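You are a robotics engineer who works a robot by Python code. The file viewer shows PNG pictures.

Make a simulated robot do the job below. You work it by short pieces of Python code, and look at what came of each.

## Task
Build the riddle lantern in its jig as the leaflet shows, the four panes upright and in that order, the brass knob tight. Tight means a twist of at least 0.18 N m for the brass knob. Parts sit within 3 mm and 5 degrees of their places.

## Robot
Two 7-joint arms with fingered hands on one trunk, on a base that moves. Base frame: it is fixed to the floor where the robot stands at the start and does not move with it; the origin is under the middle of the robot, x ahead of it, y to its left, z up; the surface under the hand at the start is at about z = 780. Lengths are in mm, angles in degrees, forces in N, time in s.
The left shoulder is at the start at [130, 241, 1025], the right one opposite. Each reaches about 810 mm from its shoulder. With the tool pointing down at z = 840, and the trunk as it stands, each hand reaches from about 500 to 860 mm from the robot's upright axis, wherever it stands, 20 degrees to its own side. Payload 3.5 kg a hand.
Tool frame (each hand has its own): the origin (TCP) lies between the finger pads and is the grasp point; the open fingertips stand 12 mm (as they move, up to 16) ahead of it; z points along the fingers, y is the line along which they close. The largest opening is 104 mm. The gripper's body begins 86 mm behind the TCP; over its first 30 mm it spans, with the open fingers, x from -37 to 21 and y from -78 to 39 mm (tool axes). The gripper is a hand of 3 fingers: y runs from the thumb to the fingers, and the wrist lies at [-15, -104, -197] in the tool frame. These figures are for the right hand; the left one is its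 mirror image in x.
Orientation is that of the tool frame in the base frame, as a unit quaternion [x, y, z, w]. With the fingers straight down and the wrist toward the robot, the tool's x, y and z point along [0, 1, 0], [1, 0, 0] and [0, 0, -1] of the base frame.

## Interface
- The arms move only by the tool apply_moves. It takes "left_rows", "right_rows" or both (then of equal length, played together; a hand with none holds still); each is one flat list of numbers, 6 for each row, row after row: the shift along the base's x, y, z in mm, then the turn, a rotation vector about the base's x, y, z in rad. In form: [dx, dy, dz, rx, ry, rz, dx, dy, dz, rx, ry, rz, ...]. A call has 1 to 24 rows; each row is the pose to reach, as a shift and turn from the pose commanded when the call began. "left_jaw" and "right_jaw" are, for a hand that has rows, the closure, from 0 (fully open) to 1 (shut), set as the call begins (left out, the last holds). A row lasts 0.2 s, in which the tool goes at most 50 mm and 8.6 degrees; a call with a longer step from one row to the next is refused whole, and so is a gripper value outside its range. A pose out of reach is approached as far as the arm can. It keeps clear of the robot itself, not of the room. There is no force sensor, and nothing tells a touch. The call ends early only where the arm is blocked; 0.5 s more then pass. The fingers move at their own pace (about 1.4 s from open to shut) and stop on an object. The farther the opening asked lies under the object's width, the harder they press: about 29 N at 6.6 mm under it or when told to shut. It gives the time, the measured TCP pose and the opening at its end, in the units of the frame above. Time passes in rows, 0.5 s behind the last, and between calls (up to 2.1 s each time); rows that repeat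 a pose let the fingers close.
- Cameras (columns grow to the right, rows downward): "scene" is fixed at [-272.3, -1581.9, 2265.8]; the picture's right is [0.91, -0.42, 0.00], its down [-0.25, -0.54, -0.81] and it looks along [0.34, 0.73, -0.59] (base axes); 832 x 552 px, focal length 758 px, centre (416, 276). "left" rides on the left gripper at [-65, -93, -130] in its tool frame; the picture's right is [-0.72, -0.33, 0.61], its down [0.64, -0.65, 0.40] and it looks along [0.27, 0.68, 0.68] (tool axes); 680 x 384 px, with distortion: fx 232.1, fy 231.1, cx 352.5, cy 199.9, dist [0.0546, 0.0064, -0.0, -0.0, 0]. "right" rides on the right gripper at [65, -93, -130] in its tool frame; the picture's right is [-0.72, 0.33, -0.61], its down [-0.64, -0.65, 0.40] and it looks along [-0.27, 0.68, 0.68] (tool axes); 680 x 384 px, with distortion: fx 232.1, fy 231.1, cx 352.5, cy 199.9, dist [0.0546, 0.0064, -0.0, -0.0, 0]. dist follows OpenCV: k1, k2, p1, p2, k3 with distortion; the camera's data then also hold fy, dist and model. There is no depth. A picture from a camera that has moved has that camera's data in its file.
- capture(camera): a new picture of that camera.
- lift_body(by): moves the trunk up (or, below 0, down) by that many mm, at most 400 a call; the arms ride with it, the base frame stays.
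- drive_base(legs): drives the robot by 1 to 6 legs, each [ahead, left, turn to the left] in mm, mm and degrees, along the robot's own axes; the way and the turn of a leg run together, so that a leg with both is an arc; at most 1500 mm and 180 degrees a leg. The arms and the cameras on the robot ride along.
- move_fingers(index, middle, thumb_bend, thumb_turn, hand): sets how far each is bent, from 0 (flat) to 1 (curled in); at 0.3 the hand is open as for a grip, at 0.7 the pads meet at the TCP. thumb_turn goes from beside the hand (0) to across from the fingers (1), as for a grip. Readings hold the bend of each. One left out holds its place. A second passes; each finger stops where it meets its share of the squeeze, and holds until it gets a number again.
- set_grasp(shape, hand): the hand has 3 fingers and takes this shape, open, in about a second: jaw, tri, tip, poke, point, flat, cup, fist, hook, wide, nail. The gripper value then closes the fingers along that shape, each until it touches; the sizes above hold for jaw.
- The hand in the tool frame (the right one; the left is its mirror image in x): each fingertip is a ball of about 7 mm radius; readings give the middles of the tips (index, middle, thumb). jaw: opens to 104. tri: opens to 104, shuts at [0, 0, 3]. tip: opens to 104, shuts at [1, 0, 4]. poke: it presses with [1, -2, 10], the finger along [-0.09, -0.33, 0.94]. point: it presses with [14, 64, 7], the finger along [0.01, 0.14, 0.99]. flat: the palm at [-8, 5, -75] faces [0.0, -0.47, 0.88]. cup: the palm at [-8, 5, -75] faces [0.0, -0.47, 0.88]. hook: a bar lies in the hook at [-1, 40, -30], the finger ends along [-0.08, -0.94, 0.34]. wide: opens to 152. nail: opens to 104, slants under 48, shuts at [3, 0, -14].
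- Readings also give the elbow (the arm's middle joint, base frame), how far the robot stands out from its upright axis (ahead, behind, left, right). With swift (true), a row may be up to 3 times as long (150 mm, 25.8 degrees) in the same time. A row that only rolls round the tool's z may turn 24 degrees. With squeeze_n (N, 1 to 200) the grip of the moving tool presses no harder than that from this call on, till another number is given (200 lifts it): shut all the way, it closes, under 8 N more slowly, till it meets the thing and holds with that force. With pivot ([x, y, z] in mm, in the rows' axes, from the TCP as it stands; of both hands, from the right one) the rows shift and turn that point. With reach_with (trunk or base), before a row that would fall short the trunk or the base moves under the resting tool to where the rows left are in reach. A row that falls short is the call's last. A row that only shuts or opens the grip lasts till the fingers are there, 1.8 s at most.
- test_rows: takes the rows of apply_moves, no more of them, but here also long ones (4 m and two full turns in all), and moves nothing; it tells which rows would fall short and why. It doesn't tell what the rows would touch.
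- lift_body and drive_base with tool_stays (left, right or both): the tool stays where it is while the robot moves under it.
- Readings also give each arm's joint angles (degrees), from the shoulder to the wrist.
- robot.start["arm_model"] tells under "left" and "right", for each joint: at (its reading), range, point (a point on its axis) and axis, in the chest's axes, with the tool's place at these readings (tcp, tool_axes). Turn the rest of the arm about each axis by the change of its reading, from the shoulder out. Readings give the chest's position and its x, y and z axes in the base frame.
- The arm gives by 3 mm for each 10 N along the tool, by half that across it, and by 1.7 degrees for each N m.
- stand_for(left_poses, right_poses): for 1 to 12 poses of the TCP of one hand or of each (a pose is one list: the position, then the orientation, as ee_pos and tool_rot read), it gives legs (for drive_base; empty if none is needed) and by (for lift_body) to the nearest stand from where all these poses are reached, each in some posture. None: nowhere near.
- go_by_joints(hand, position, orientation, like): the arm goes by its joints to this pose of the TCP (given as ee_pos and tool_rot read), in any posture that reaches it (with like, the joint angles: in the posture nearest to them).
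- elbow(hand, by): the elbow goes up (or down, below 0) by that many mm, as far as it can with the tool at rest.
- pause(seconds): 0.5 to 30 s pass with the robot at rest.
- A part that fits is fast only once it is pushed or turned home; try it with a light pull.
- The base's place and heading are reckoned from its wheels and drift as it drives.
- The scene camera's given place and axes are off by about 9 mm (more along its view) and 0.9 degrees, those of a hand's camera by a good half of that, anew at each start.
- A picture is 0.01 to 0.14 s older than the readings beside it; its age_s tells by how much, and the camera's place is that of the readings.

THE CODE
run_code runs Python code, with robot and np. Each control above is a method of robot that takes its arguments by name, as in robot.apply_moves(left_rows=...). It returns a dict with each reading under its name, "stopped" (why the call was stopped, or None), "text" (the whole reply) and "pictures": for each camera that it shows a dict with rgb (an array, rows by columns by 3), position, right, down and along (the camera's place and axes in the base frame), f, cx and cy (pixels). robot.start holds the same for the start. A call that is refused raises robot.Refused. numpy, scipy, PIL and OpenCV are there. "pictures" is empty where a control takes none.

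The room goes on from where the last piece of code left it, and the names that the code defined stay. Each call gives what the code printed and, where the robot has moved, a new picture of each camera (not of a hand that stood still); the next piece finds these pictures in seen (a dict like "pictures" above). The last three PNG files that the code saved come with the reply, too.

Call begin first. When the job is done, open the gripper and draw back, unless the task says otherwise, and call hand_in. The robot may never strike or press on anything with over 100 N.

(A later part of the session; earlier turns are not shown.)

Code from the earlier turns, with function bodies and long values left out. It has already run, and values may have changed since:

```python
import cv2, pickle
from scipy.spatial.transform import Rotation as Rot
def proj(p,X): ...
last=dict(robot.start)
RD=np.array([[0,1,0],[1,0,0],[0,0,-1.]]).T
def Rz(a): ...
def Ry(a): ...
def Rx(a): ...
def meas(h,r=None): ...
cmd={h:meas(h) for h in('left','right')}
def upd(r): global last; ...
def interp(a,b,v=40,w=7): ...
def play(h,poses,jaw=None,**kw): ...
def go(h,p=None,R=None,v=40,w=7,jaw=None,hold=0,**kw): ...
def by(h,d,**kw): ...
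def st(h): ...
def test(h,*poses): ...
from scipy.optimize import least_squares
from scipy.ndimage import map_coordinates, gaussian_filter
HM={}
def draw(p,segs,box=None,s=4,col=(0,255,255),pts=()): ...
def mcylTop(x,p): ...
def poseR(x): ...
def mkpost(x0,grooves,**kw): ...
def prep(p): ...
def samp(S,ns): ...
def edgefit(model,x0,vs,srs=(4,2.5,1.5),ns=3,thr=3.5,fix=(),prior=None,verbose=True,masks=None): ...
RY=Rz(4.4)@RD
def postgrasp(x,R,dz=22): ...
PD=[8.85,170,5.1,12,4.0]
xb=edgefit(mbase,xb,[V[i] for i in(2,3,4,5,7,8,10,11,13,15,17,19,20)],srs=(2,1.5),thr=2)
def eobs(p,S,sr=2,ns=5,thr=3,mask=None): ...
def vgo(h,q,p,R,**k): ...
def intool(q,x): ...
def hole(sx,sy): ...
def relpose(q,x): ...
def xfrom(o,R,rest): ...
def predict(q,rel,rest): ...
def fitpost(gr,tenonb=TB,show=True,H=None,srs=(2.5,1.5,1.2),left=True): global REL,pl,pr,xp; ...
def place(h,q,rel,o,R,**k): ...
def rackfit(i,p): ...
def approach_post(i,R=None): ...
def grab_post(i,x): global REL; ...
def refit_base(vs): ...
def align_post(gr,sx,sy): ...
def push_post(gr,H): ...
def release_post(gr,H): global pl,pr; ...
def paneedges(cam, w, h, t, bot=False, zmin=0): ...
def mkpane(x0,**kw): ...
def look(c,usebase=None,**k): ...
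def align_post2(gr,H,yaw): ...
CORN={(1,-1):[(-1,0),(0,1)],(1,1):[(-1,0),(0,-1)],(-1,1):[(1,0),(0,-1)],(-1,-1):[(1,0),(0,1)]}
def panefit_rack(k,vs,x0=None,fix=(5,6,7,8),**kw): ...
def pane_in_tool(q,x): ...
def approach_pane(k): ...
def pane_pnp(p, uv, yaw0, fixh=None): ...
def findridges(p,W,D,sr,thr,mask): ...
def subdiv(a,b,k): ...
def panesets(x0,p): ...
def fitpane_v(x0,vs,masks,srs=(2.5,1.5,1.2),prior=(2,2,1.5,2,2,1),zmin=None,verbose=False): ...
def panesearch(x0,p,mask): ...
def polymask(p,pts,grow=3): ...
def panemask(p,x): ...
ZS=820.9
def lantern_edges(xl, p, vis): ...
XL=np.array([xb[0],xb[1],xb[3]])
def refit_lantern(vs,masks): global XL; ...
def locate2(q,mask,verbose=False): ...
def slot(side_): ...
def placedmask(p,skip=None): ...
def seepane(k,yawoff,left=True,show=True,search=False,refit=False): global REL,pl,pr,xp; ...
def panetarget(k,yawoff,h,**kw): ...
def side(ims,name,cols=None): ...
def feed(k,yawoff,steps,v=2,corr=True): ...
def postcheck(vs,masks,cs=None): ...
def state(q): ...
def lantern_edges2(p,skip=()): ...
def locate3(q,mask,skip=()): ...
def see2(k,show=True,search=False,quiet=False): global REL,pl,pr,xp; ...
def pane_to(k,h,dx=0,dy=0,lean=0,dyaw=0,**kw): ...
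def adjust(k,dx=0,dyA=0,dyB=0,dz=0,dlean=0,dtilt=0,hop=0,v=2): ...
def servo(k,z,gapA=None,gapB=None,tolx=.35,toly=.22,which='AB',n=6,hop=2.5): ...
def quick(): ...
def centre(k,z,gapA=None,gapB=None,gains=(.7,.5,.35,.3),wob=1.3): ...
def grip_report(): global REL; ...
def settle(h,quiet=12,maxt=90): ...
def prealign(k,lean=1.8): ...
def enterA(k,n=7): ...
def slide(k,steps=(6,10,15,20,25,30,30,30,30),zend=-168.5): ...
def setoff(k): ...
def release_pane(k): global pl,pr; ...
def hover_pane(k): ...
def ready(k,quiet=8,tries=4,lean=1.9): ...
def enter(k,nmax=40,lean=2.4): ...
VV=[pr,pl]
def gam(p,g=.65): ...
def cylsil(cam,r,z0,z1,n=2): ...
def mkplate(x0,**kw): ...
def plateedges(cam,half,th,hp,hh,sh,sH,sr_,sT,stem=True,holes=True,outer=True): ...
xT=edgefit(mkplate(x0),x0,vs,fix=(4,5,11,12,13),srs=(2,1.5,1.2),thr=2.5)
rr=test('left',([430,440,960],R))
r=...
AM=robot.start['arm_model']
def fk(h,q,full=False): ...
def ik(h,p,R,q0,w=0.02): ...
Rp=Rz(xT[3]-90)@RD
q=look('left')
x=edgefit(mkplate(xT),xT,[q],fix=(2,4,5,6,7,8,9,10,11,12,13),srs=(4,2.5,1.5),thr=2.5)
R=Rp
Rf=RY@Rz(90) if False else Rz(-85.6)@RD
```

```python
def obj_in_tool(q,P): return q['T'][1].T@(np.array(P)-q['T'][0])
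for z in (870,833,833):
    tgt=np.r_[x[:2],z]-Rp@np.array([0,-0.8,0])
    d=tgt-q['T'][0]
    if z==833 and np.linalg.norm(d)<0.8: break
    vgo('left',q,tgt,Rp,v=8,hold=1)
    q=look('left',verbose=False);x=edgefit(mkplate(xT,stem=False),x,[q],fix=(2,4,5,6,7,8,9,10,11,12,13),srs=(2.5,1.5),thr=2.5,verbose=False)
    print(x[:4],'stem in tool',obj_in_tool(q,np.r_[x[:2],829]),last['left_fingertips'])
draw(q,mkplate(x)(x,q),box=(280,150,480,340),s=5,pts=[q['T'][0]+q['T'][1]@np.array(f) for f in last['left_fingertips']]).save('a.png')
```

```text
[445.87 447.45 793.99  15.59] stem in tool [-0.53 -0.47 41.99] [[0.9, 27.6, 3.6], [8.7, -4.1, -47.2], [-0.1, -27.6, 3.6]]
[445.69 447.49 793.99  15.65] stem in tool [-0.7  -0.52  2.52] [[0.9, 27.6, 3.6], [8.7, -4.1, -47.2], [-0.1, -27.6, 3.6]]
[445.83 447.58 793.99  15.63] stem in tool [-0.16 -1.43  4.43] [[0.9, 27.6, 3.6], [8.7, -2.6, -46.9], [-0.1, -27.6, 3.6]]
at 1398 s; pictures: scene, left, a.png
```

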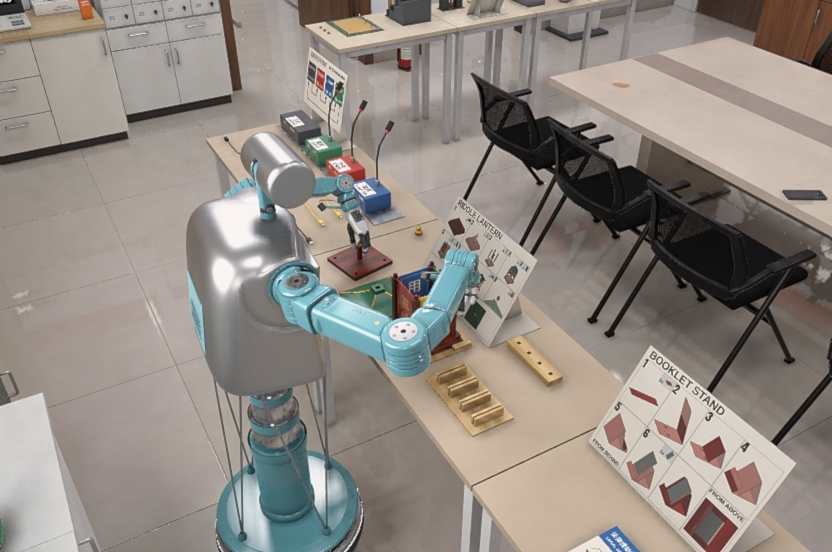

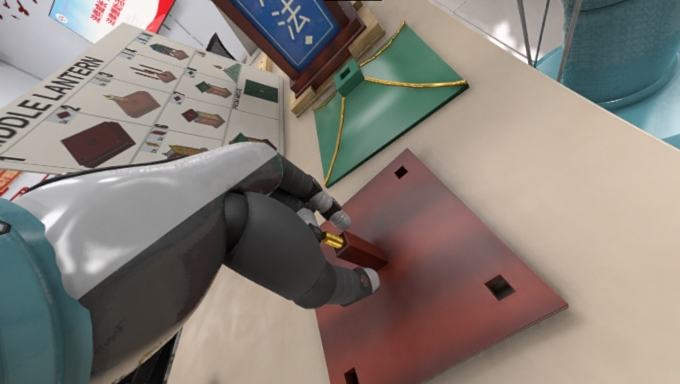

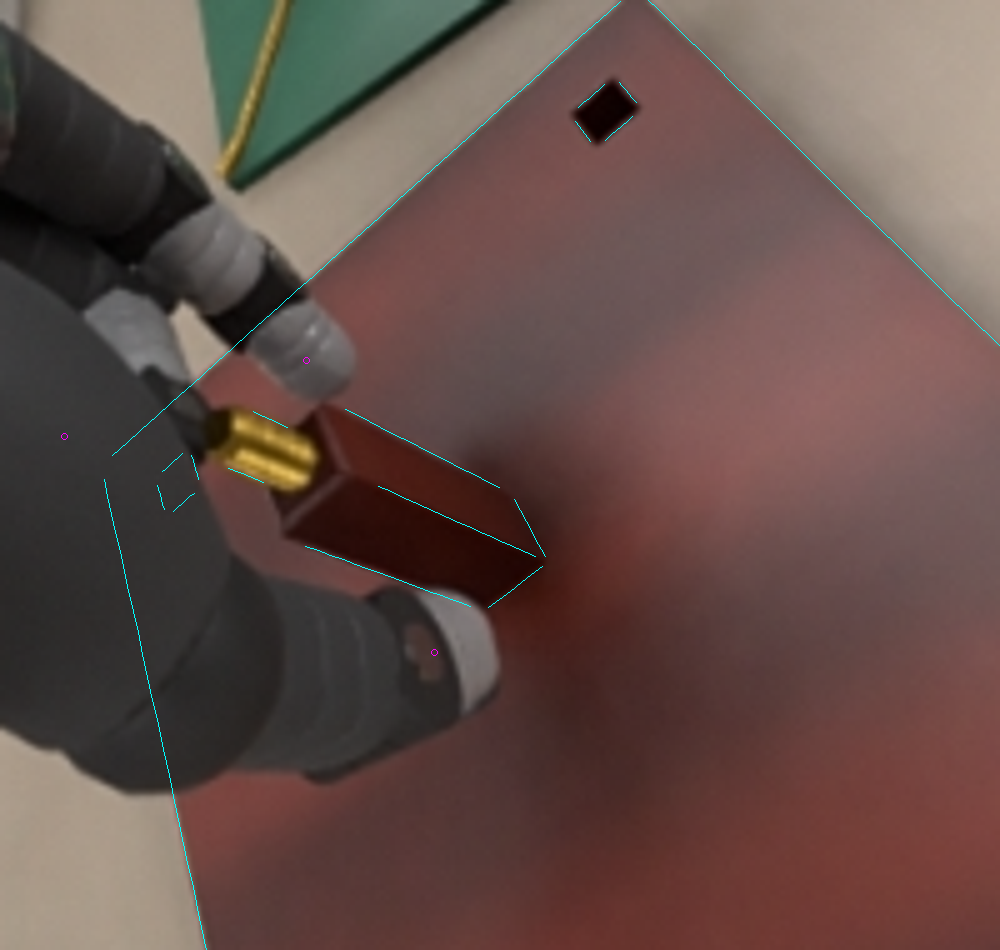

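```python
by('left',(0,0,2),v=2)
go('left',jaw=1.0,squeeze_n=20,hold=4);st('left');print(last['left_fingertips'])
PLD=xT[6:14].copy()
def seeplate(x0,vs,stem=False,srs=(4,2.5,1.5),masks=None,verbose=False):
    return edgefit(mkplate(x0,stem=stem),x0,vs,fix=tuple(range(6,14)),srs=srs,thr=2.5,verbose=verbose,masks=masks,prior=[3,3,3,3,3,3]+[1]*8)
q=look('left',verbose=False);x=seeplate(x,[q],verbose=True);RT=relpose(q,x);print(RT)
by('left',(0,0,6),v=3);by('left',(0,0,14),v=7,hold=1);st('left');print(last['left_fingertips'])
q=look('left',verbose=False);x=seeplate(predict(q,RT,PLD),[q],verbose=True);RT=relpose(q,x);print(RT)
draw(q,mkplate(x)(x,q),s=4).save('a.png')
```

```text
left pos [445.9 445.7 835.1] err [ 0.46  1.15 -0.45] roterr [ 0.03 -0.3   0.12] gap 7.2 j [37.6, 59.0, -34.9, 63.1, 104.2, -76.2, -90.2] t 1400.7
[[-0.9, 10.1, 4.8], [8.8, -3.1, -56.0], [-0.1, -13.2, 3.3]]
fit [445.51 447.35 794.06  14.57   0.01  -0.07  80.2   14.13  60.22   5.5    7.07  50.     4.    16.  ] n [72] med 0.09 sd [0.05 0.07 0.12 0.04 0.08 0.13]
(array([-0.58, -1.31, 40.88]), array([[ 1.  ,  0.02,  0.  ],
       [ 0.02, -1.  ,  0.  ],
       [ 0.  , -0.  , -1.  ]]))
left pos [445.  445.6 855.5] err [-0.44  1.05 -0.05] roterr [ 0.03 -0.3   0.12] gap 7.2 j [37.7, 61.2, -34.0, 66.7, 104.7, -77.2, -87.4] t 1402.4
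[[-0.9, 10.1, 4.8], [8.4, -2.5, -58.0], [-0.1, -13.2, 3.3]]
fit [444.98 447.4  814.8   14.58   0.13   0.15  80.2   14.13  60.22   5.5    7.07  50.     4.    16.  ] n [74] med 0.11 sd [0.05 0.05 0.13 0.04 0.09 0.13]
(array([-0.59, -1.53, 40.68]), array([[ 1.  ,  0.02,  0.01],
       [ 0.02, -1.  ,  0.  ],
       [ 0.01, -0.  , -1.  ]]))
at 1402 s; pictures: scene, left, a.png
```

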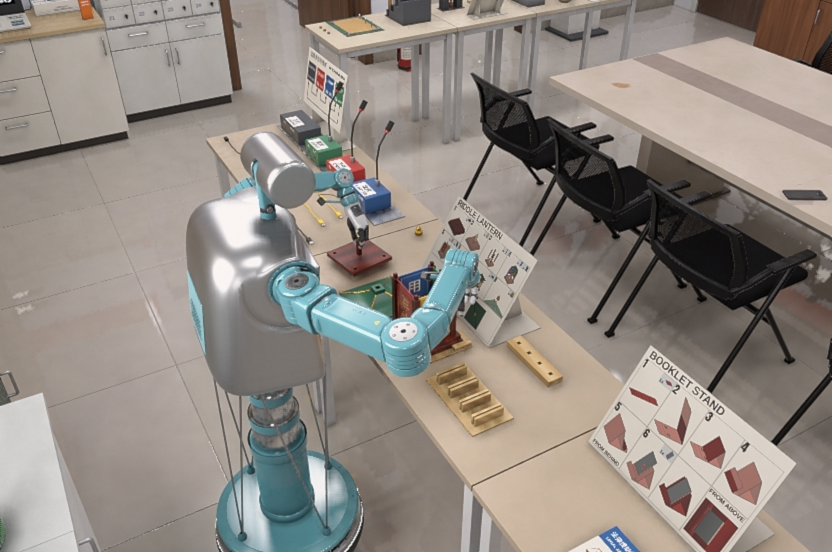

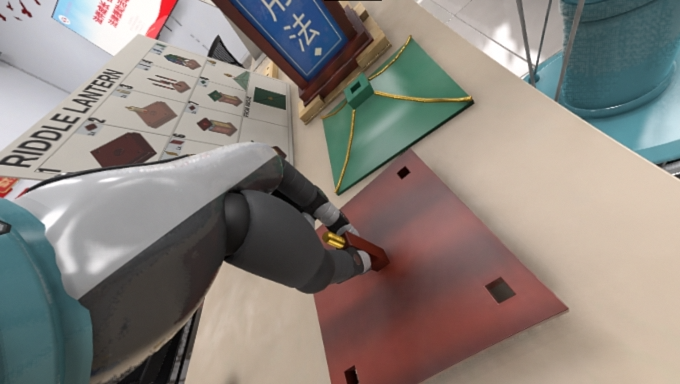

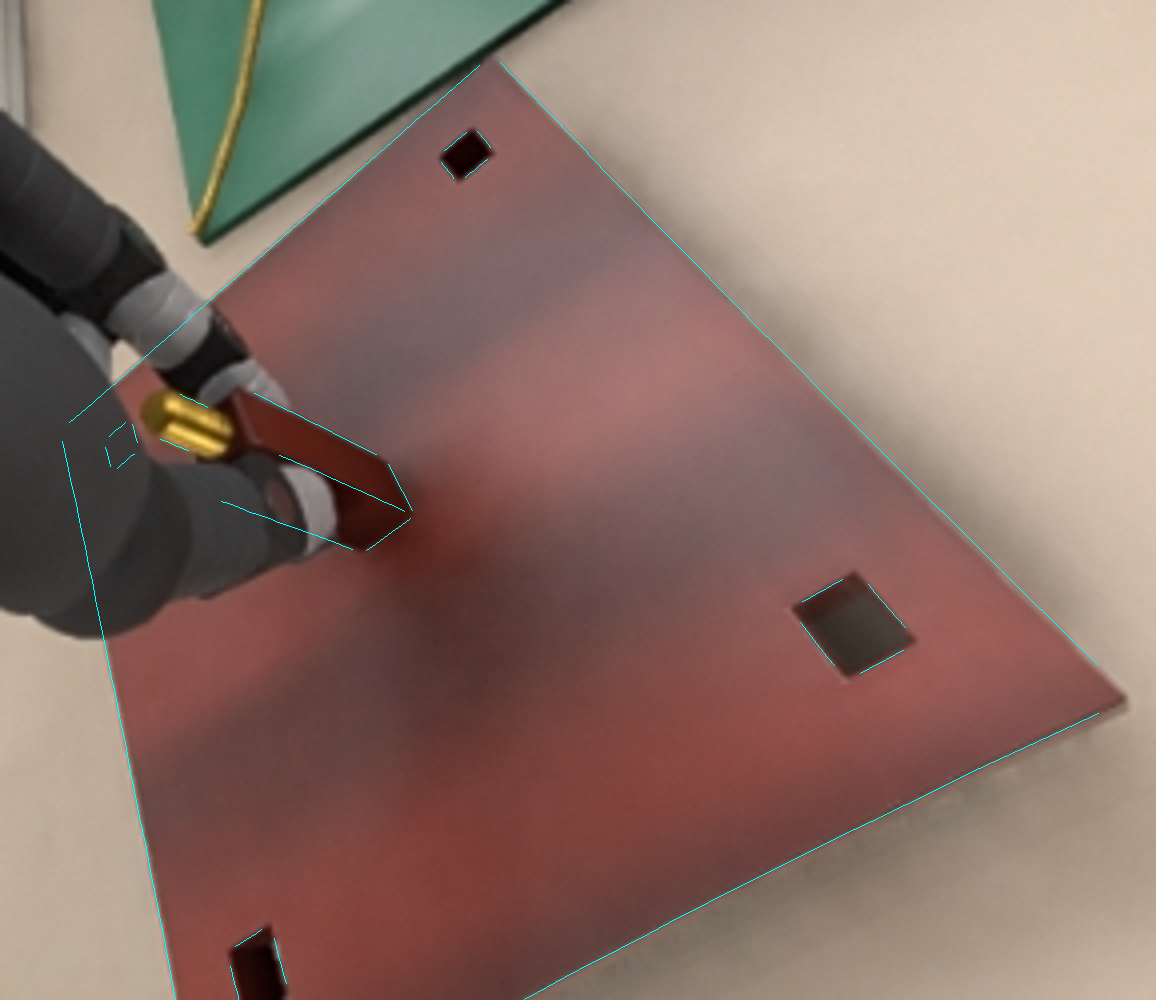

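```python
settle('left',quiet=10,maxt=20)
q=look('left',verbose=False);x=seeplate(predict(q,RT,PLD),[q]);RT=relpose(q,x);print(RT)
RW=Rz(42)@Ry(-30)@RD
rr=test('right',([440,-230,1060],RW),([440,-220,965],RW))
if 'every row' in rr['text']:
    go('right',[440,-230,1060],RW,v=20);go('right',[440,-220,965],RW,v=20,hold=1);st('right')
go('left',np.r_[cmd['left'][0][:2],950],v=12);go('left',[450,380,1090],Rz(-85.6)@RD,v=12,hold=1);st('left')
q=look('left');x=seeplate(predict(q,RT,PLD),[q]);RT=relpose(q,x);print(RT,last['left_fingertips'])
pr=look('right')
```

```text
settle 14 changes at [4] [[-0.9, 10.1, 4.8], [8.8, -1.9, -57.3], [-1.1, -12.6, 2.8]] [0.67, 1.0, 0.66, 1.0]
(array([-0.8 , -1.42, 40.8 ]), array([[ 1.  ,  0.01,  0.01],
       [ 0.01, -1.  ,  0.  ],
       [ 0.01, -0.  , -1.  ]]))
every row is in reach
right fingertips at the last pose, as now bent (base frame): [[455.0, -200.0, 974.0], [465.0, -212.0, 974.0], [423.0, -235.0, 948.0]]
right pos [ 440.  -219.6  965.2] err [0.  0.4 0.2] roterr [-0.14  0.13 -0.1 ] gap 36.3 j [56.1, 81.2, -79.1, 126.3, 11.4, -7.1, 58.3] t 1419.6
left pos [ 450.4  380.2 1089.7] err [ 0.4  0.2 -0.3] roterr [-0.23 -0.01  0.3 ] gap 6.3 j [64.8, 62.0, -31.4, 83.2, 107.5, -103.7, -63.0] t 1424.7
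left loc n 5 E [0.01 0.03 0.63] [-0.03 -0.09 -0.  ] tool [ 450.83  380.42 1090.38] cmd [ 450.  380. 1090.]
(array([ 0.18, -1.81, 41.09]), array([[ 1.  ,  0.05, -0.  ],
       [ 0.05, -1.  ,  0.03],
       [-0.  , -0.03, -1.  ]])) [[-0.2, 9.6, 4.6], [9.5, -1.9, -58.7], [-0.2, -12.4, 2.9]]
right loc n 29 E [-0.   -1.47  0.19] [-0.01 -0.1  -0.09] tool [ 440.09 -221.18  964.17] cmd [ 440. -220.  965.]
at 1425 s; pictures: scene, right, left
```

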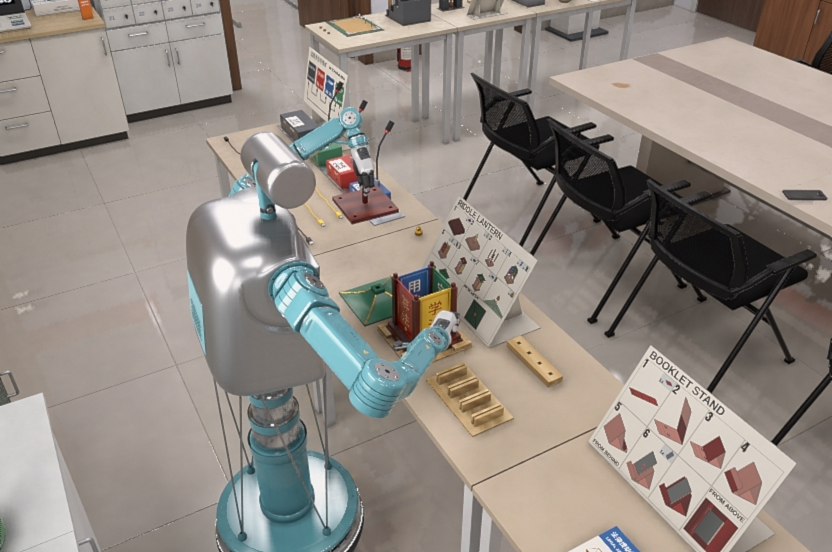

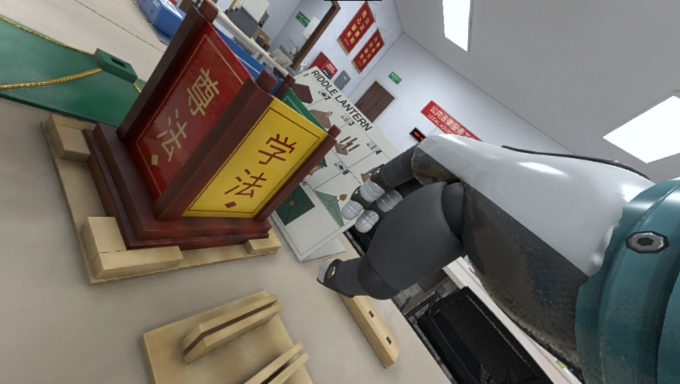

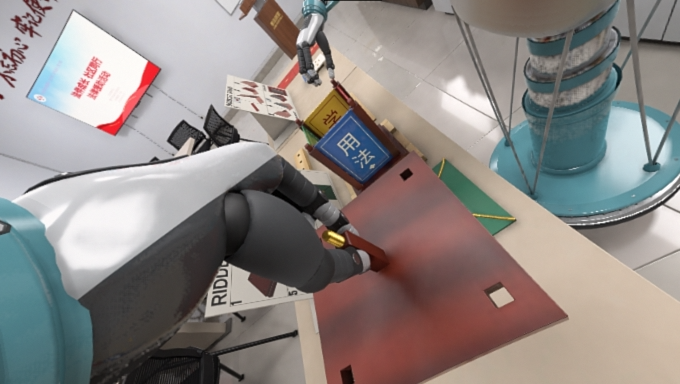

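```python
RW=Rz(58)@Ry(-32)@RD
rr=test('right',([470,-215,985],RW))
if 'every row' in rr['text']: go('right',[470,-215,985],RW,v=15,hold=1);st('right')
pr0=look('right')
# tenon places from all the views so far
VA=VV[:5]+[pr,pr0];mA=[HM[p['cam']] for p in VA]
PO3={}
for c in CORN:
    x0=np.r_[hole(*c)[:2],ZS,xb[3],0,0,PD]
    use=[i for i in range(len(VA))]
    xx=edgefit(mkpost(x0,[]),x0,VA,fix=(2,6,7,8,9,10),srs=(1.8,1.2),thr=2,masks=[m|placedmask(p) for m,p in zip(mA,VA)],prior=[.7,.7,2,3,2,2,1,1,1,1,1],verbose=False);PO3[c]=xx
    print(c,'top off',xx[:3]+poseR(xx)@[0,0,180]-np.r_[hole(*c)[:2],ZS+180],xx[3:6])
TT={c:x[:3]+poseR(x)@[0,0,182] for c,x in PO3.items()}
cT=np.mean(list(TT.values()),0);dd=TT[1,1]+TT[1,-1]-TT[-1,1]-TT[-1,-1];d2=TT[1,1]-TT[1,-1]+TT[-1,1]-TT[-1,-1]
yT=(np.degrees(np.arctan2(dd[1],dd[0]))+np.degrees(np.arctan2(-d2[0],d2[1])))/2;print(cT,yT,np.linalg.norm(dd)/2,np.linalg.norm(d2)/2)
q=look('left',verbose=False);x=seeplate(predict(q,RT,PLD),[q]);RT=relpose(q,x)
place('left',q,RT,cT+[0,0,14+28],Rz(yT),v=14,hold=2);st('left')
pl=look('left');pr=look('right')
x=seeplate(predict(pl,RT,PLD),[pl],verbose=True)
side([draw(p,mkplate(x)(x,p)+sum([mkpost(x_,[])(x_,p) for x_ in PO3.values()],[]),s=4) for p in (pr,pl)],'a.png')
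```

```text
every row is in reach
right fingertips at the last pose, as now bent (base frame): [[478.0, -192.0, 995.0], [492.0, -200.0, 995.0], [458.0, -234.0, 967.0]]
right pos [ 469.9 -214.5  985.5] err [-0.1  0.5  0.5] roterr [ 0.05 -0.12  0.35] gap 36.3 j [108.7, 71.4, -131.2, 110.6, 13.9, 18.8, 60.9] t 1426.0
right loc n 23 E [-0.04 -1.33  0.07] [ 0.04 -0.01 -0.12] tool [ 469.29 -215.88  985.57] cmd [ 470. -215.  985.]
(1, -1) top off [-0.05 -0.46 -0.  ] [6.62 0.05 0.03]
(1, 1) top off [ 0.14  0.07 -0.  ] [ 5.61  0.11 -0.03]
(-1, 1) top off [-0.05 -0.45 -0.  ] [3.96 0.07 0.11]
(-1, -1) top off [-0.36 -0.37 -0.  ] [ 4.3  -0.06 -0.01]
[ 472.74   -7.88 1002.9 ] 4.382660460114376 120.36241895391814 120.29704357764933
left pos [ 472.4   -6.4 1086.2] err [0.5  2.53 0.38] roterr [ 0.12 -0.07 -0.22] gap 6.3 j [77.1, 17.7, -52.8, 93.0, 82.4, -84.0, -16.9] t 1432.6
left loc n 14 E [ 0.2  -0.06  0.4 ] [ 0.   -0.08 -0.02] tool [ 472.68   -7.5  1086.9 ] cmd [ 471.9    -8.93 1085.82]
right loc n 24 E [ 0.02 -1.41  0.04] [ 0.06  0.01 -0.13] tool [ 469.53 -215.84  985.53] cmd [ 470. -215.  985.]
fit [ 475.52   -4.6  1049.47    5.55    1.51    5.39   80.2    14.13   60.22    5.5     7.07   50.      4.     16.  ] n [34] med 0.09 sd [0.1  0.09 0.21 0.09 0.14 0.16]
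at 1433 s; pictures: scene, right, left, a.png
```

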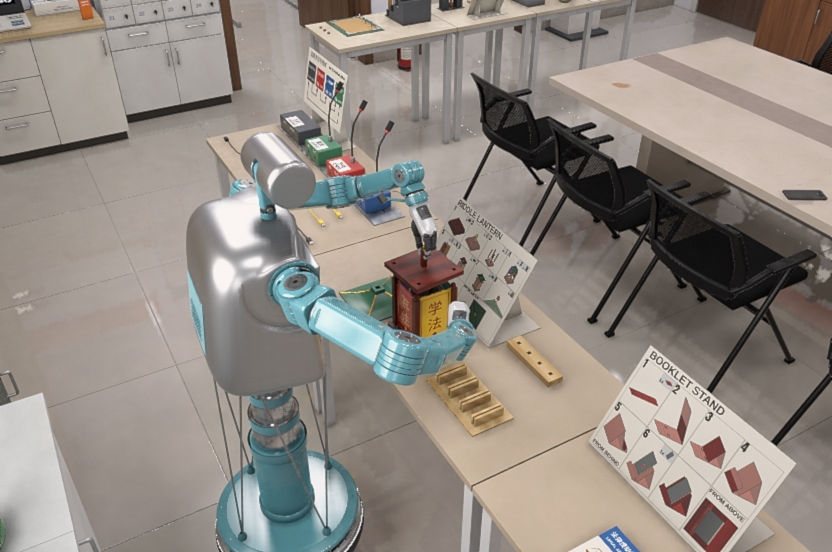

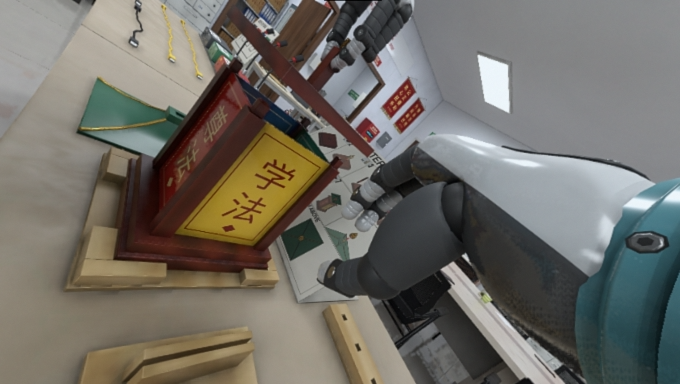

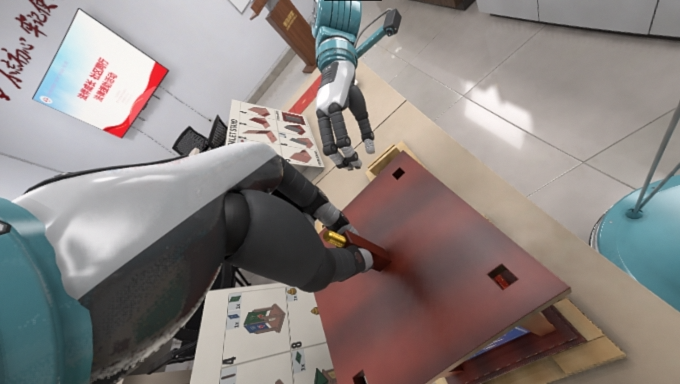

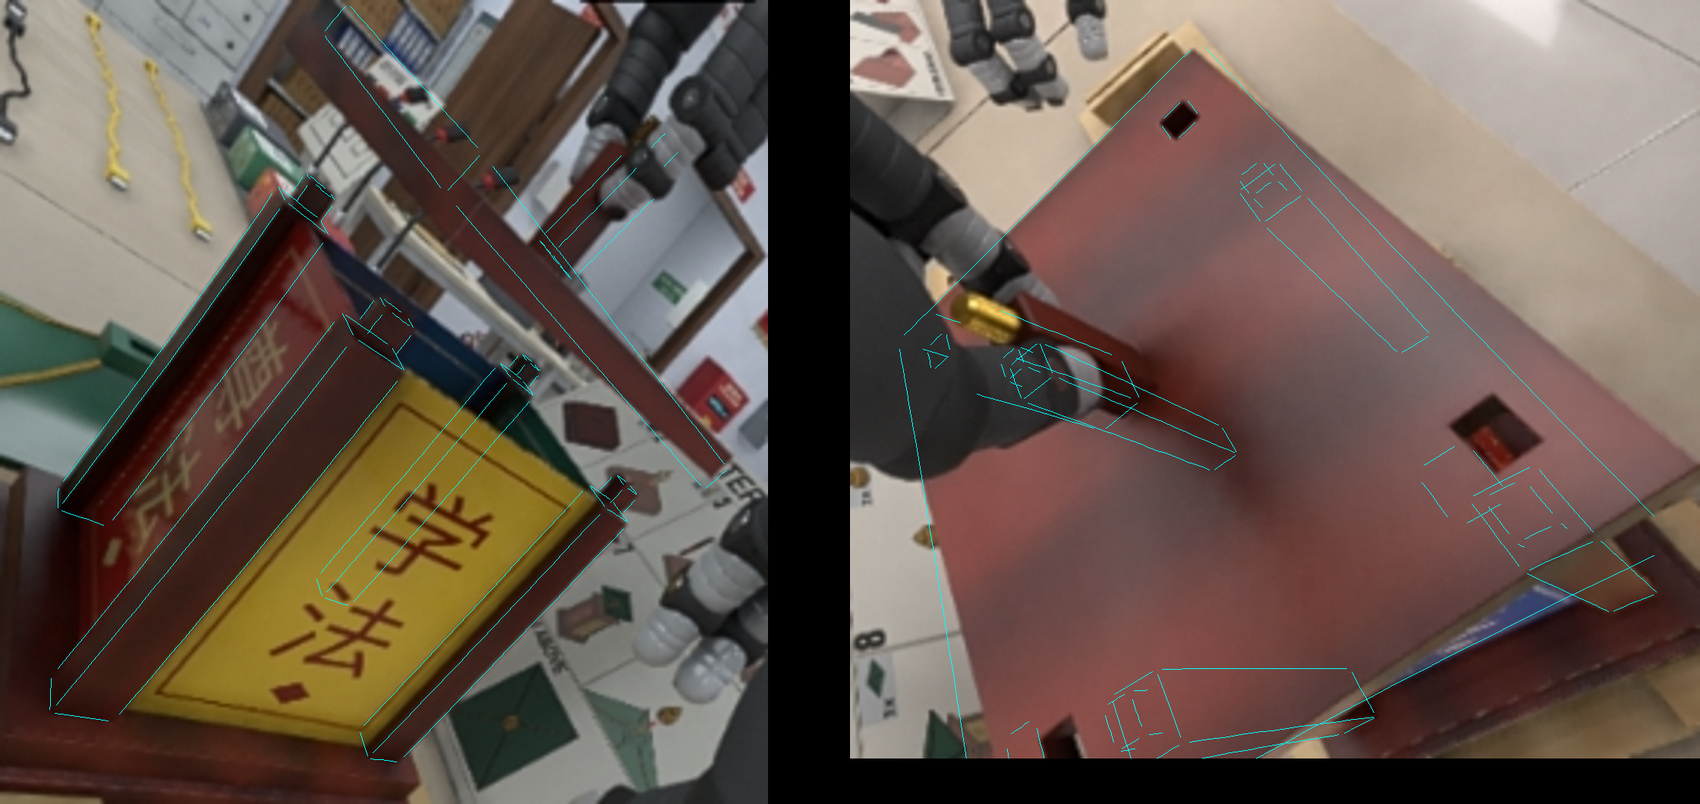

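```python
def gradim(p,mask):
    ims=prep(p);G=np.sqrt(sum(cv2.Sobel(i,cv2.CV_64F,1,0)**2+cv2.Sobel(i,cv2.CV_64F,0,1)**2 for i in ims));G=np.minimum(G,100);return gaussian_filter(G,1.0)*~mask
def score(p,G,W):
    u=proj(p,W);ok=(u[:,0]>1)&(u[:,0]<678)&(u[:,1]>1)&(u[:,1]<382);return G[np.round(u[ok,1]).astype(int),np.round(u[ok,0]).astype(int)].sum()
def objsearch(mk,x0,q,mask,pivh,fit,ya=12,ta=7,top=5):
    G=gradim(q,mask);R0_=poseR(x0);o0=np.array(x0[:3]);S=(samp(mk(x0)(x0,q),3)[0]-o0)@R0_;piv=o0+R0_@[0,0,pivh];best=[]
    for a in np.arange(-ya,ya+.1,1.):
        for t in np.arange(-ta,ta+.1,1.):
            for s in np.arange(-ta,ta+.1,1.):
                R=R0_@Rz(a)@Rx(t)@Ry(s);o=piv-R@[0,0,pivh];best.append((score(q,G,o+S@R.T),o,R))
    best.sort(key=lambda b:-b[0]);out=[]
    for sc,o,R in best[:top]:
        x=fit(xfrom(o,R,x0[6:]));out.append((score(q,G,x[:3]+S@poseR(x).T),x))
    out.sort(key=lambda b:-b[0]);return out[0][1]
ML=HM['left']
RT0=(np.array([0,-1.6,41.]),np.diag([1.,-1,-1]))
x=objsearch(lambda x:mkplate(x,stem=False),predict(pl,RT0,PLD),pl,ML,37,lambda x:seeplate(x,[pl]));print(x[:6])
RT=relpose(pl,x);print(RT,last['left_fingertips'])
x2=seeplate(x,[pl,pr],stem=False,srs=(2.5,1.5),verbose=True)
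side([draw(p,mkplate(x2)(x2,p),s=4) for p in (pr,pl)],'a.png')
```

```text
[ 471.11   -6.89 1045.26   10.62    0.06    0.47]
(array([-1.64, -1.68, 41.61]), array([[ 1.  , -0.07,  0.01],
       [-0.07, -1.  ,  0.02],
       [ 0.01, -0.02, -1.  ]])) [[-0.2, 9.6, 4.6], [9.5, -1.9, -58.7], [-1.7, -12.7, 2.7]]
fit [ 471.1    -6.76 1045.53   10.61    0.12    0.54   80.2    14.13   60.22    5.5     7.07   50.      4.     16.  ] n [72, 135] med 0.16 sd [0.04 0.05 0.05 0.04 0.04 0.04]
at 1433 s; pictures: a.png
```

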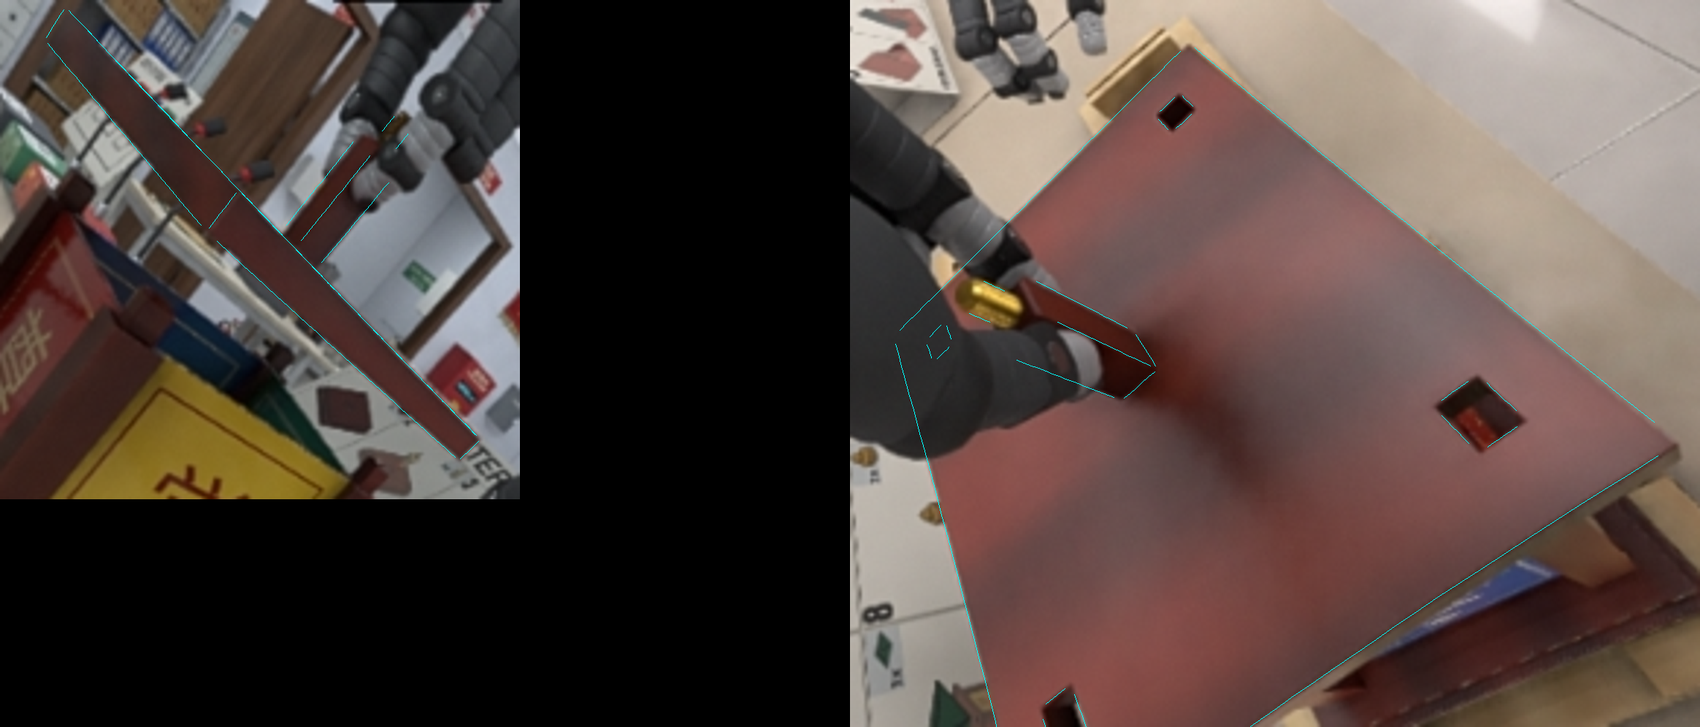

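```python
def vis_posts(p):
    """post edges that the right camera can really see"""
    S=[]
    for c,xx in PO3.items():
        for a,b in mkpost(xx,[])(xx,p):
            if min(a[2],b[2])>ZS+168 or c!=(1,1): S.append((a,b))
    return S
def fixcam(p,mask):
    S=vis_posts(p);d=edgefit(lambda x,p:[(a+x,b+x) for a,b in S],np.zeros(3),[p],srs=(2,1.2),thr=2,masks=[mask],prior=[1,1,1],verbose=False)
    p=dict(p);p['position']=p['position']-d;return p,d
def platemask(p,x,grow=2):
    P=np.array([[sx*80,sy*80,z] for sx in(1,-1) for sy in(1,-1) for z in(0,-14)])@poseR(x).T+x[:3]
    u=proj(p,P);m=np.zeros((384,680),np.uint8);cv2.fillConvexPoly(m,cv2.convexHull(np.round(u).astype(np.int32)),1)
    return cv2.dilate(m,np.ones((2*grow+1,)*2,np.uint8))>0
def seeP(show=False,search=None):
    global pr,pl,xP,RT
    ch=[last['left_fingertips'][i] for i in(0,2)]!=seeP.f;seeP.f=[last['left_fingertips'][i] for i in(0,2)]
    pl=look('left',verbose=False);x=predict(pl,RT,PLD)
    x=objsearch(lambda x:mkplate(x,stem=False),x,pl,ML,37,lambda x:seeplate(x,[pl]),ya=10,ta=5,top=3) if (ch or search) else seeplate(x,[pl])
    pr=look('right',verbose=False);pr,d=fixcam(pr,HM['right']|platemask(pr,x)|placedmask(pr))
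    mk=mkplate(x,stem=False);mk2=mkplate(x,holes=False,stem=False)
    def m(y,p):
        if p['cam']=='left': z=y[:14].copy();z[:3]+=y[14:17];return mk(z,p)
        return mk2(y[:14],p)
    y=edgefit(m,np.r_[x,0,0,0],[pl,pr],fix=tuple(range(6,14)),srs=(3,2,1.2),thr=2.5,verbose=False,prior=[3]*6+[1]*8+[.6]*3)
    xP=y[:14];z=xP.copy();z[:3]+=y[14:];RT=relpose(pl,z);pl['off']=y[14:]
    R=poseR(xP);E=np.array([(xP[:3]+R@[c[0]*60.2,c[1]*60.2,-14]-TT[c])@Rz(yT) for c in CORN]);seeP.E=E
    seeP.rot=np.degrees(Rot.from_matrix(Rz(yT).T@R).as_rotvec());seeP.e=E.mean(0);seeP.lat=np.abs(E[:,:2]).max()
    print('off',seeP.e,'rot',seeP.rot,'worst %.2f'%seeP.lat,'z',E[:,2],'camoff',d,y[14:],'give %.1f'%(pl['T'][0][2]-cmd['left'][0][2]),'step' if ch else '')
    if show: side([draw(pr,mkplate(xP)(xP,pr)+vis_posts(pr),s=4),draw(pl,mkplate(z)(z,pl),s=3)],'b.png')
seeP.f=None
def adjP(dz,g=1.,hop=0,v=3,gr=None):
    gr=g if gr is None else gr
    Rs=Rz(yT);dR=Rs@Rot.from_rotvec(-np.radians(seeP.rot)*gr).as_matrix()@Rs.T
    piv=xP[:3]+poseR(xP)@[0,0,-14];tp=pl['T'][0]-pl['off'];d=Rs@[-seeP.e[0]*g,-seeP.e[1]*g,dz]+(piv+dR@(tp-piv)-tp)
    a=cmd['left'];b=(a[0]+d,dR@a[1])
    if hop: mid=(b[0]+[0,0,hop-min(dz,0)],b[1]);path=interp(a,mid,3,2)+interp(mid,b,v,2)
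    else: path=interp(a,b,v,2)
    return play('left',path+[b])
seeP();adjP(14-seeP.e[2]);seeP();adjP(8-seeP.e[2],g=.7);seeP(show=True);print(last['left_fingertips'],last['clock'])
```

```text
off [-1.7   1.16 27.53] rot [0.1  0.47 6.23] worst 8.67 z [26.91 27.17 28.15 27.89] camoff [ 0.01 -0.06  1.1 ] [ 0.05 -0.04  0.78] give 1.1 step
off [-0.06 -1.28 12.76] rot [-0.25  0.18 -0.52] worst 2.05 z [12.83 12.3  12.68 13.21] camoff [0.07 0.14 1.05] [-0.09  0.21  0.63] give -0.3 
off [-0.99 -0.7   8.34] rot [ 0.03  0.43 -1.06] worst 2.04 z [7.87 7.92 8.82 8.76] camoff [0.19 0.34 0.84] [-0.28  0.2   0.46] give -0.4 step
[[-0.2, 9.6, 4.6], [9.5, -1.9, -58.7], [-0.6, -12.8, 2.7]] 1434.8
at 1435 s; pictures: scene, left, b.png
```

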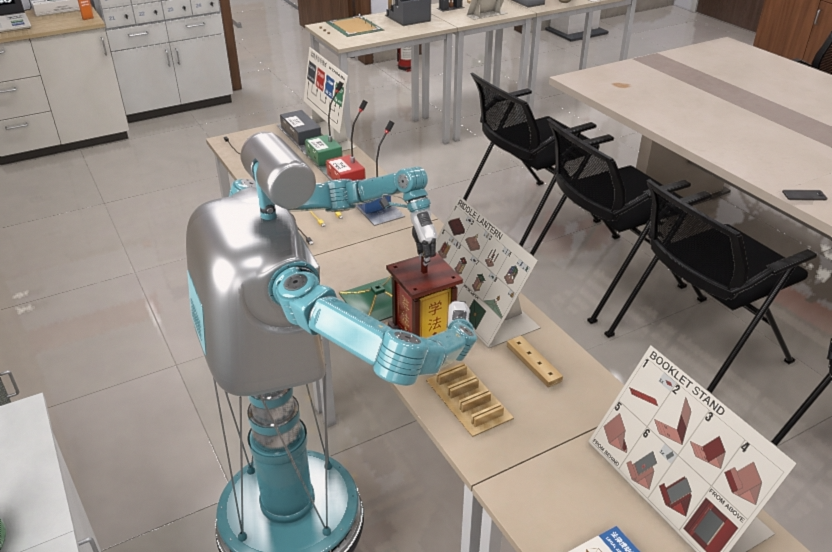

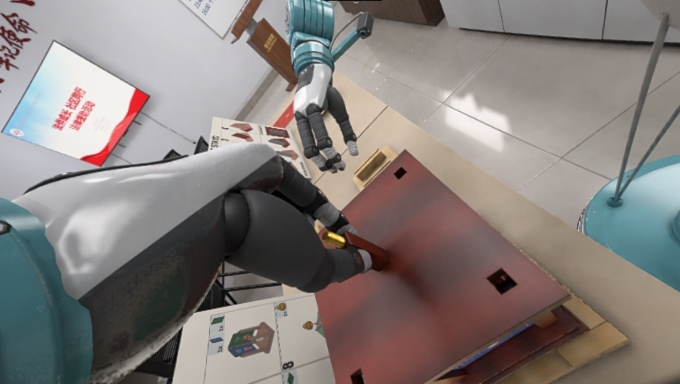

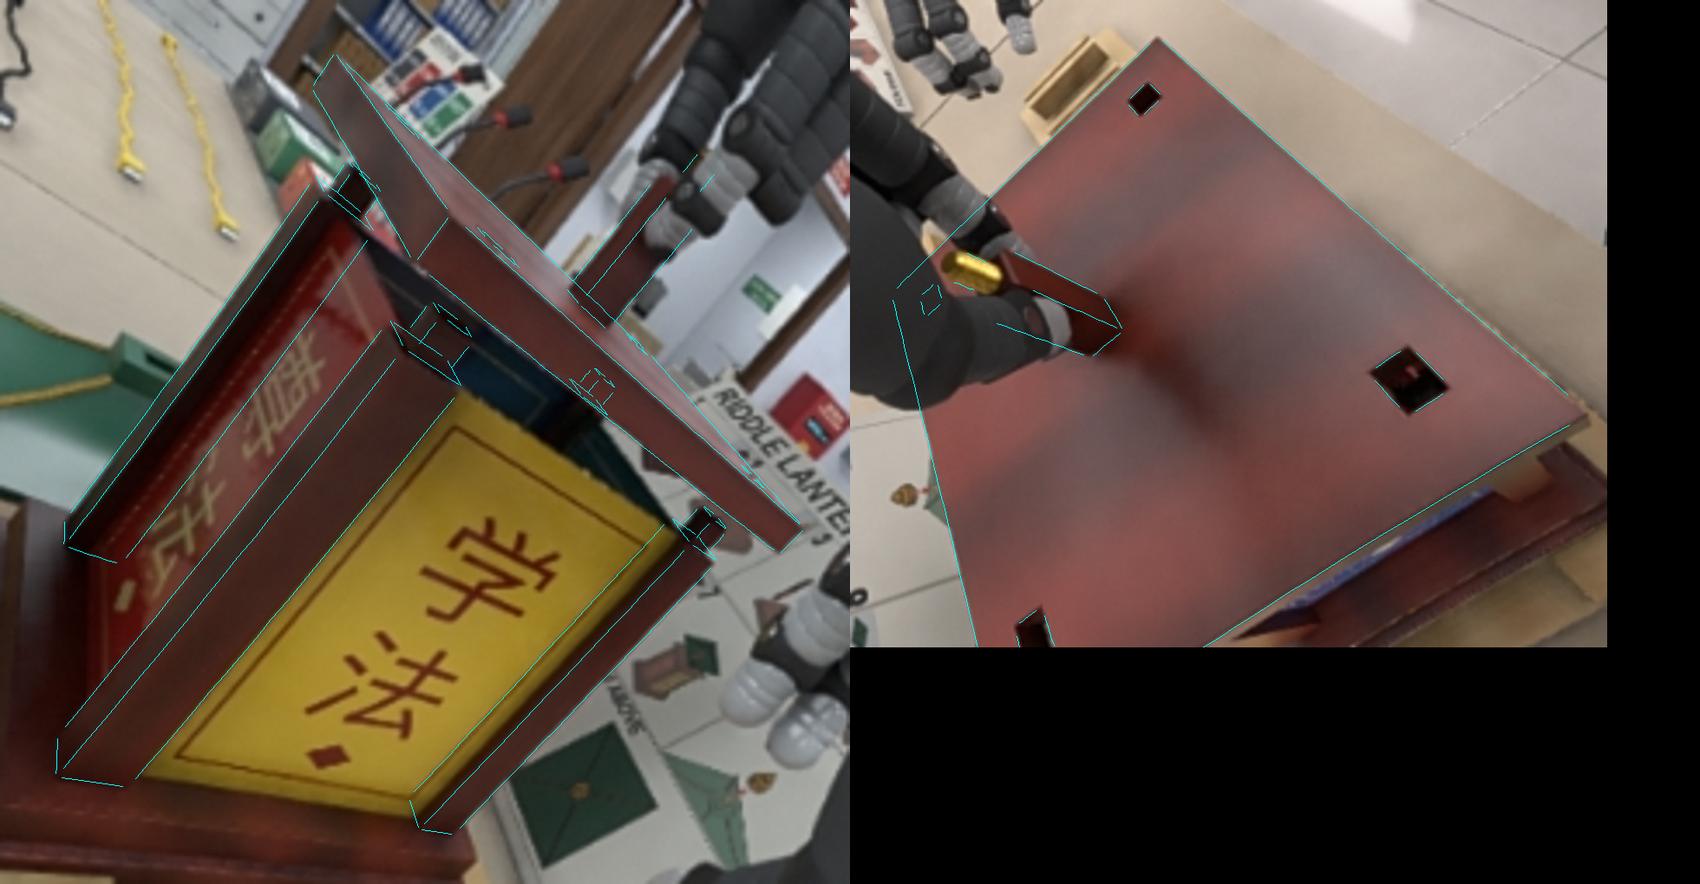

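```python
ok=False
for it in range(16):
    z=seeP.e[2];zmin=seeP.E[:,2].min()
    if seeP.lat<0.85 and z<3.5 and np.abs(seeP.rot[:2]).max()<.6:
        adjP(-2.2-z,g=.3,v=2.5);seeP()
        if seeP.E[:,2].max()<-1.2 and seeP.lat<1.6: ok=True;break
        if seeP.E[:,2].max()>-0.6 or seeP.lat>1.6: adjP(2.3-seeP.e[2],g=0,v=3);seeP();continue
        adjP(-1.5,g=.3,v=2);seeP()
        if seeP.E[:,2].max()<-1.4: ok=True;break
        adjP(2.3-seeP.e[2],g=0,v=3);seeP()
    else:
        ez=2.2-z;adjP(ez if abs(ez)>1.2 else ez*.5,g=.85 if seeP.lat>2 else .6,hop=1.3 if z<4 else 0);seeP()
print(ok);seeP(show=True);print(last['left_fingertips'],last['clock'])
```

```text
off [ 1.15 -0.89  2.89] rot [-0.33 -0.21 -0.68] worst 1.83 z [3.46 2.76 2.31 3.01] camoff [-0.21 -0.41 -0.  ] [-0.21 -0.19 -0.55] give -0.7 
off [ 0.01 -1.06  3.35] rot [-0.36 -0.39 -0.21] worst 1.50 z [4.14 3.39 2.56 3.31] camoff [-0.19 -0.33 -0.08] [-0.5   0.09 -0.54] give 0.1 
off [1.68 0.52 2.75] rot [ -0.06  -0.76 -11.15] worst 14.31 z [3.54 3.56 1.97 1.94] camoff [-0.01  0.    0.05] [-0.64 -0.2  -0.43] give -0.0 step
off [-0.1   0.15  2.73] rot [-0.81  0.07  2.23] worst 2.56 z [3.49 1.79 1.97 3.67] camoff [-0.18 -0.23  0.11] [-0.18  0.    0.03] give 0.9 step
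off [ 0.11 -0.02  2.44] rot [-0.38  0.07  0.43] worst 0.67 z [2.76 1.97 2.12 2.91] camoff [-0.01 -0.09 -0.17] [-0.11 -0.01 -0.53] give 0.3 
off [ 0.64  0.32 -2.09] rot [-0.11 -1.26  0.56] worst 1.36 z [-0.64 -0.89 -3.53 -3.28] camoff [-0.12 -0.4  -0.2 ] [-0.4  -0.02 -0.62] give 0.3 step
off [ 0.14 -0.41 -3.16] rot [ 0.   -1.42  0.63] worst 1.16 z [-1.67 -1.68 -4.66 -4.65] camoff [-0.23 -0.88  0.06] [-0.18 -0.11 -0.05] give 1.3 
True
off [ 0.13 -0.39 -3.18] rot [-0.   -1.42  0.64] worst 1.15 z [-1.68 -1.7  -4.68 -4.66] camoff [-0.21 -0.84  0.05] [-0.18 -0.13 -0.03] give 1.3 
[[-1.0, 8.7, 3.6], [9.5, -1.9, -58.7], [0.1, -12.7, 3.5]] 1441.2
at 1441 s; pictures: scene, left, b.png
```

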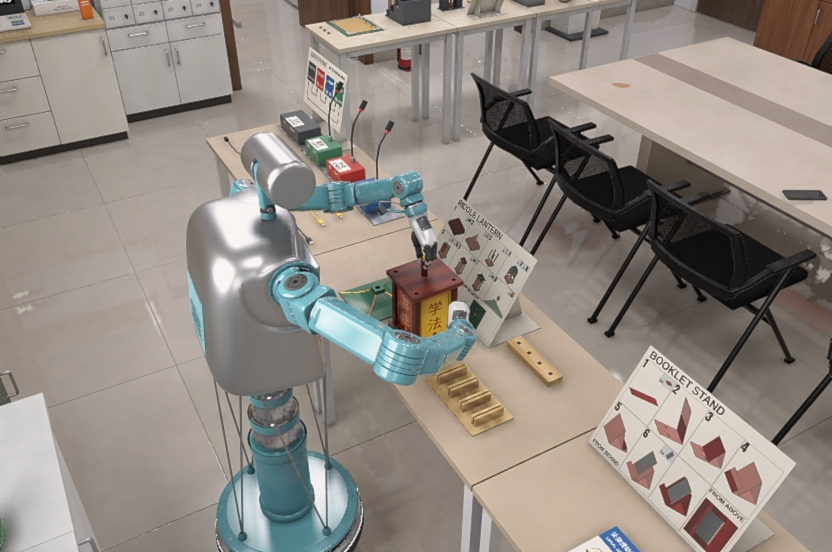

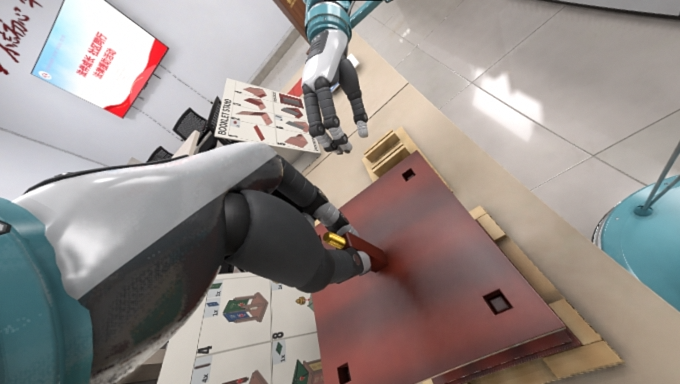

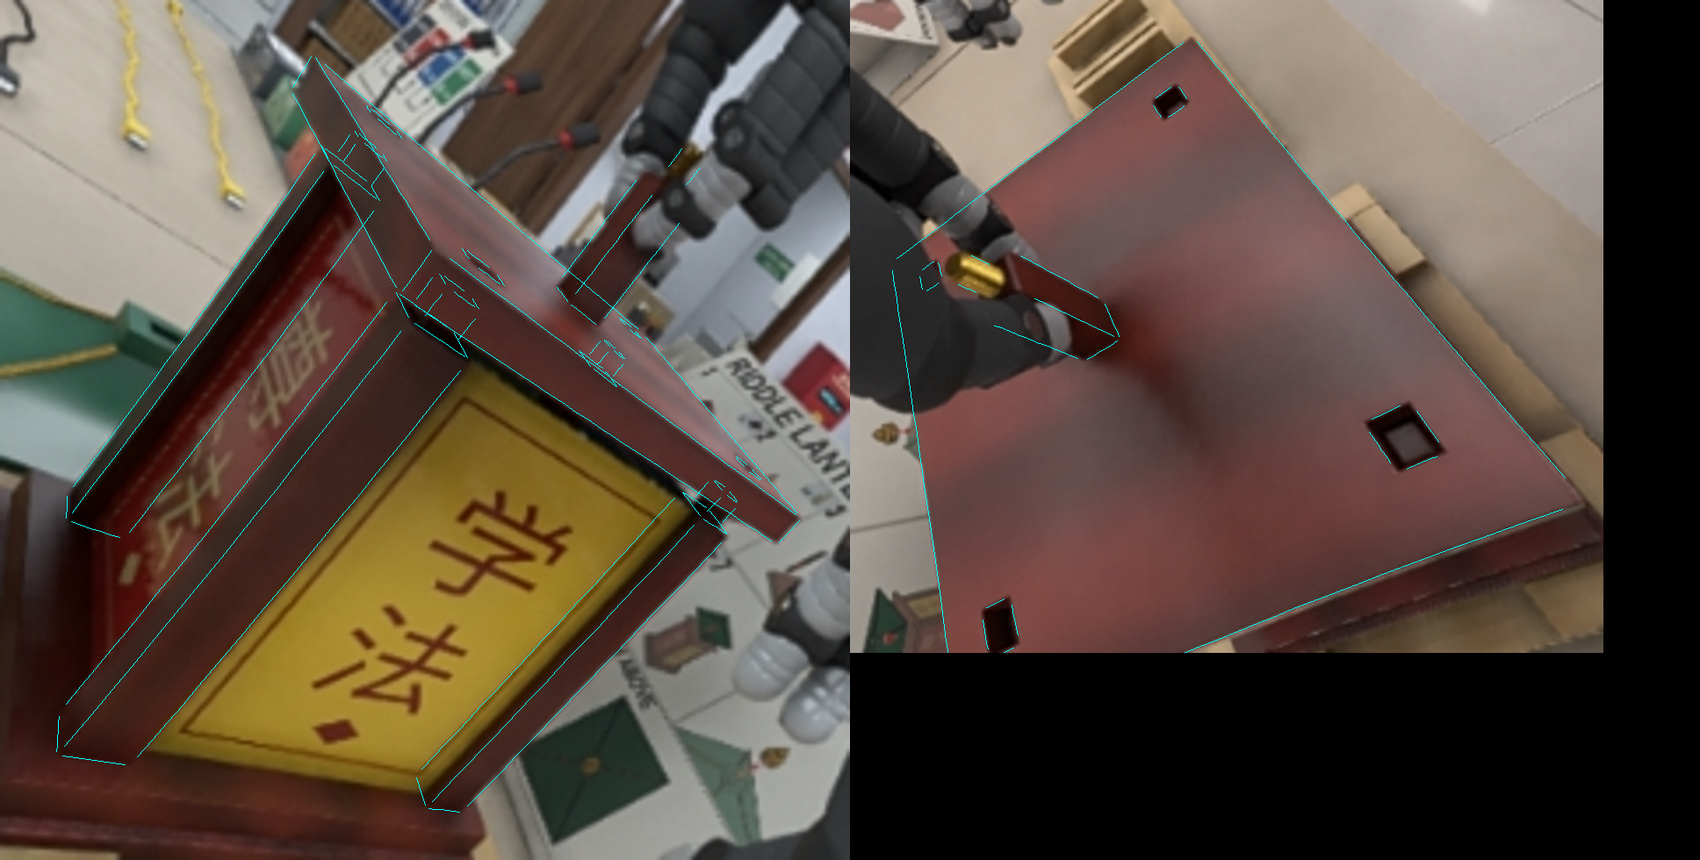

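```python
adjP(-1.8,g=.5,gr=.7,v=1.5);seeP(show=True);print(last['left_fingertips'],last['clock'])
```

```text
off [ 0.67  0.26 -5.49] rot [-0.27  0.51  0.7 ] worst 1.53 z [-5.74 -6.29 -5.23 -4.68] camoff [-0.08 -0.63  0.01] [-0.53 -0.17 -0.18] give 0.6 
[[-1.0, 8.7, 3.6], [9.5, -1.9, -58.7], [0.1, -12.7, 3.5]] 1441.9
at 1442 s; pictures: scene, b.png
```

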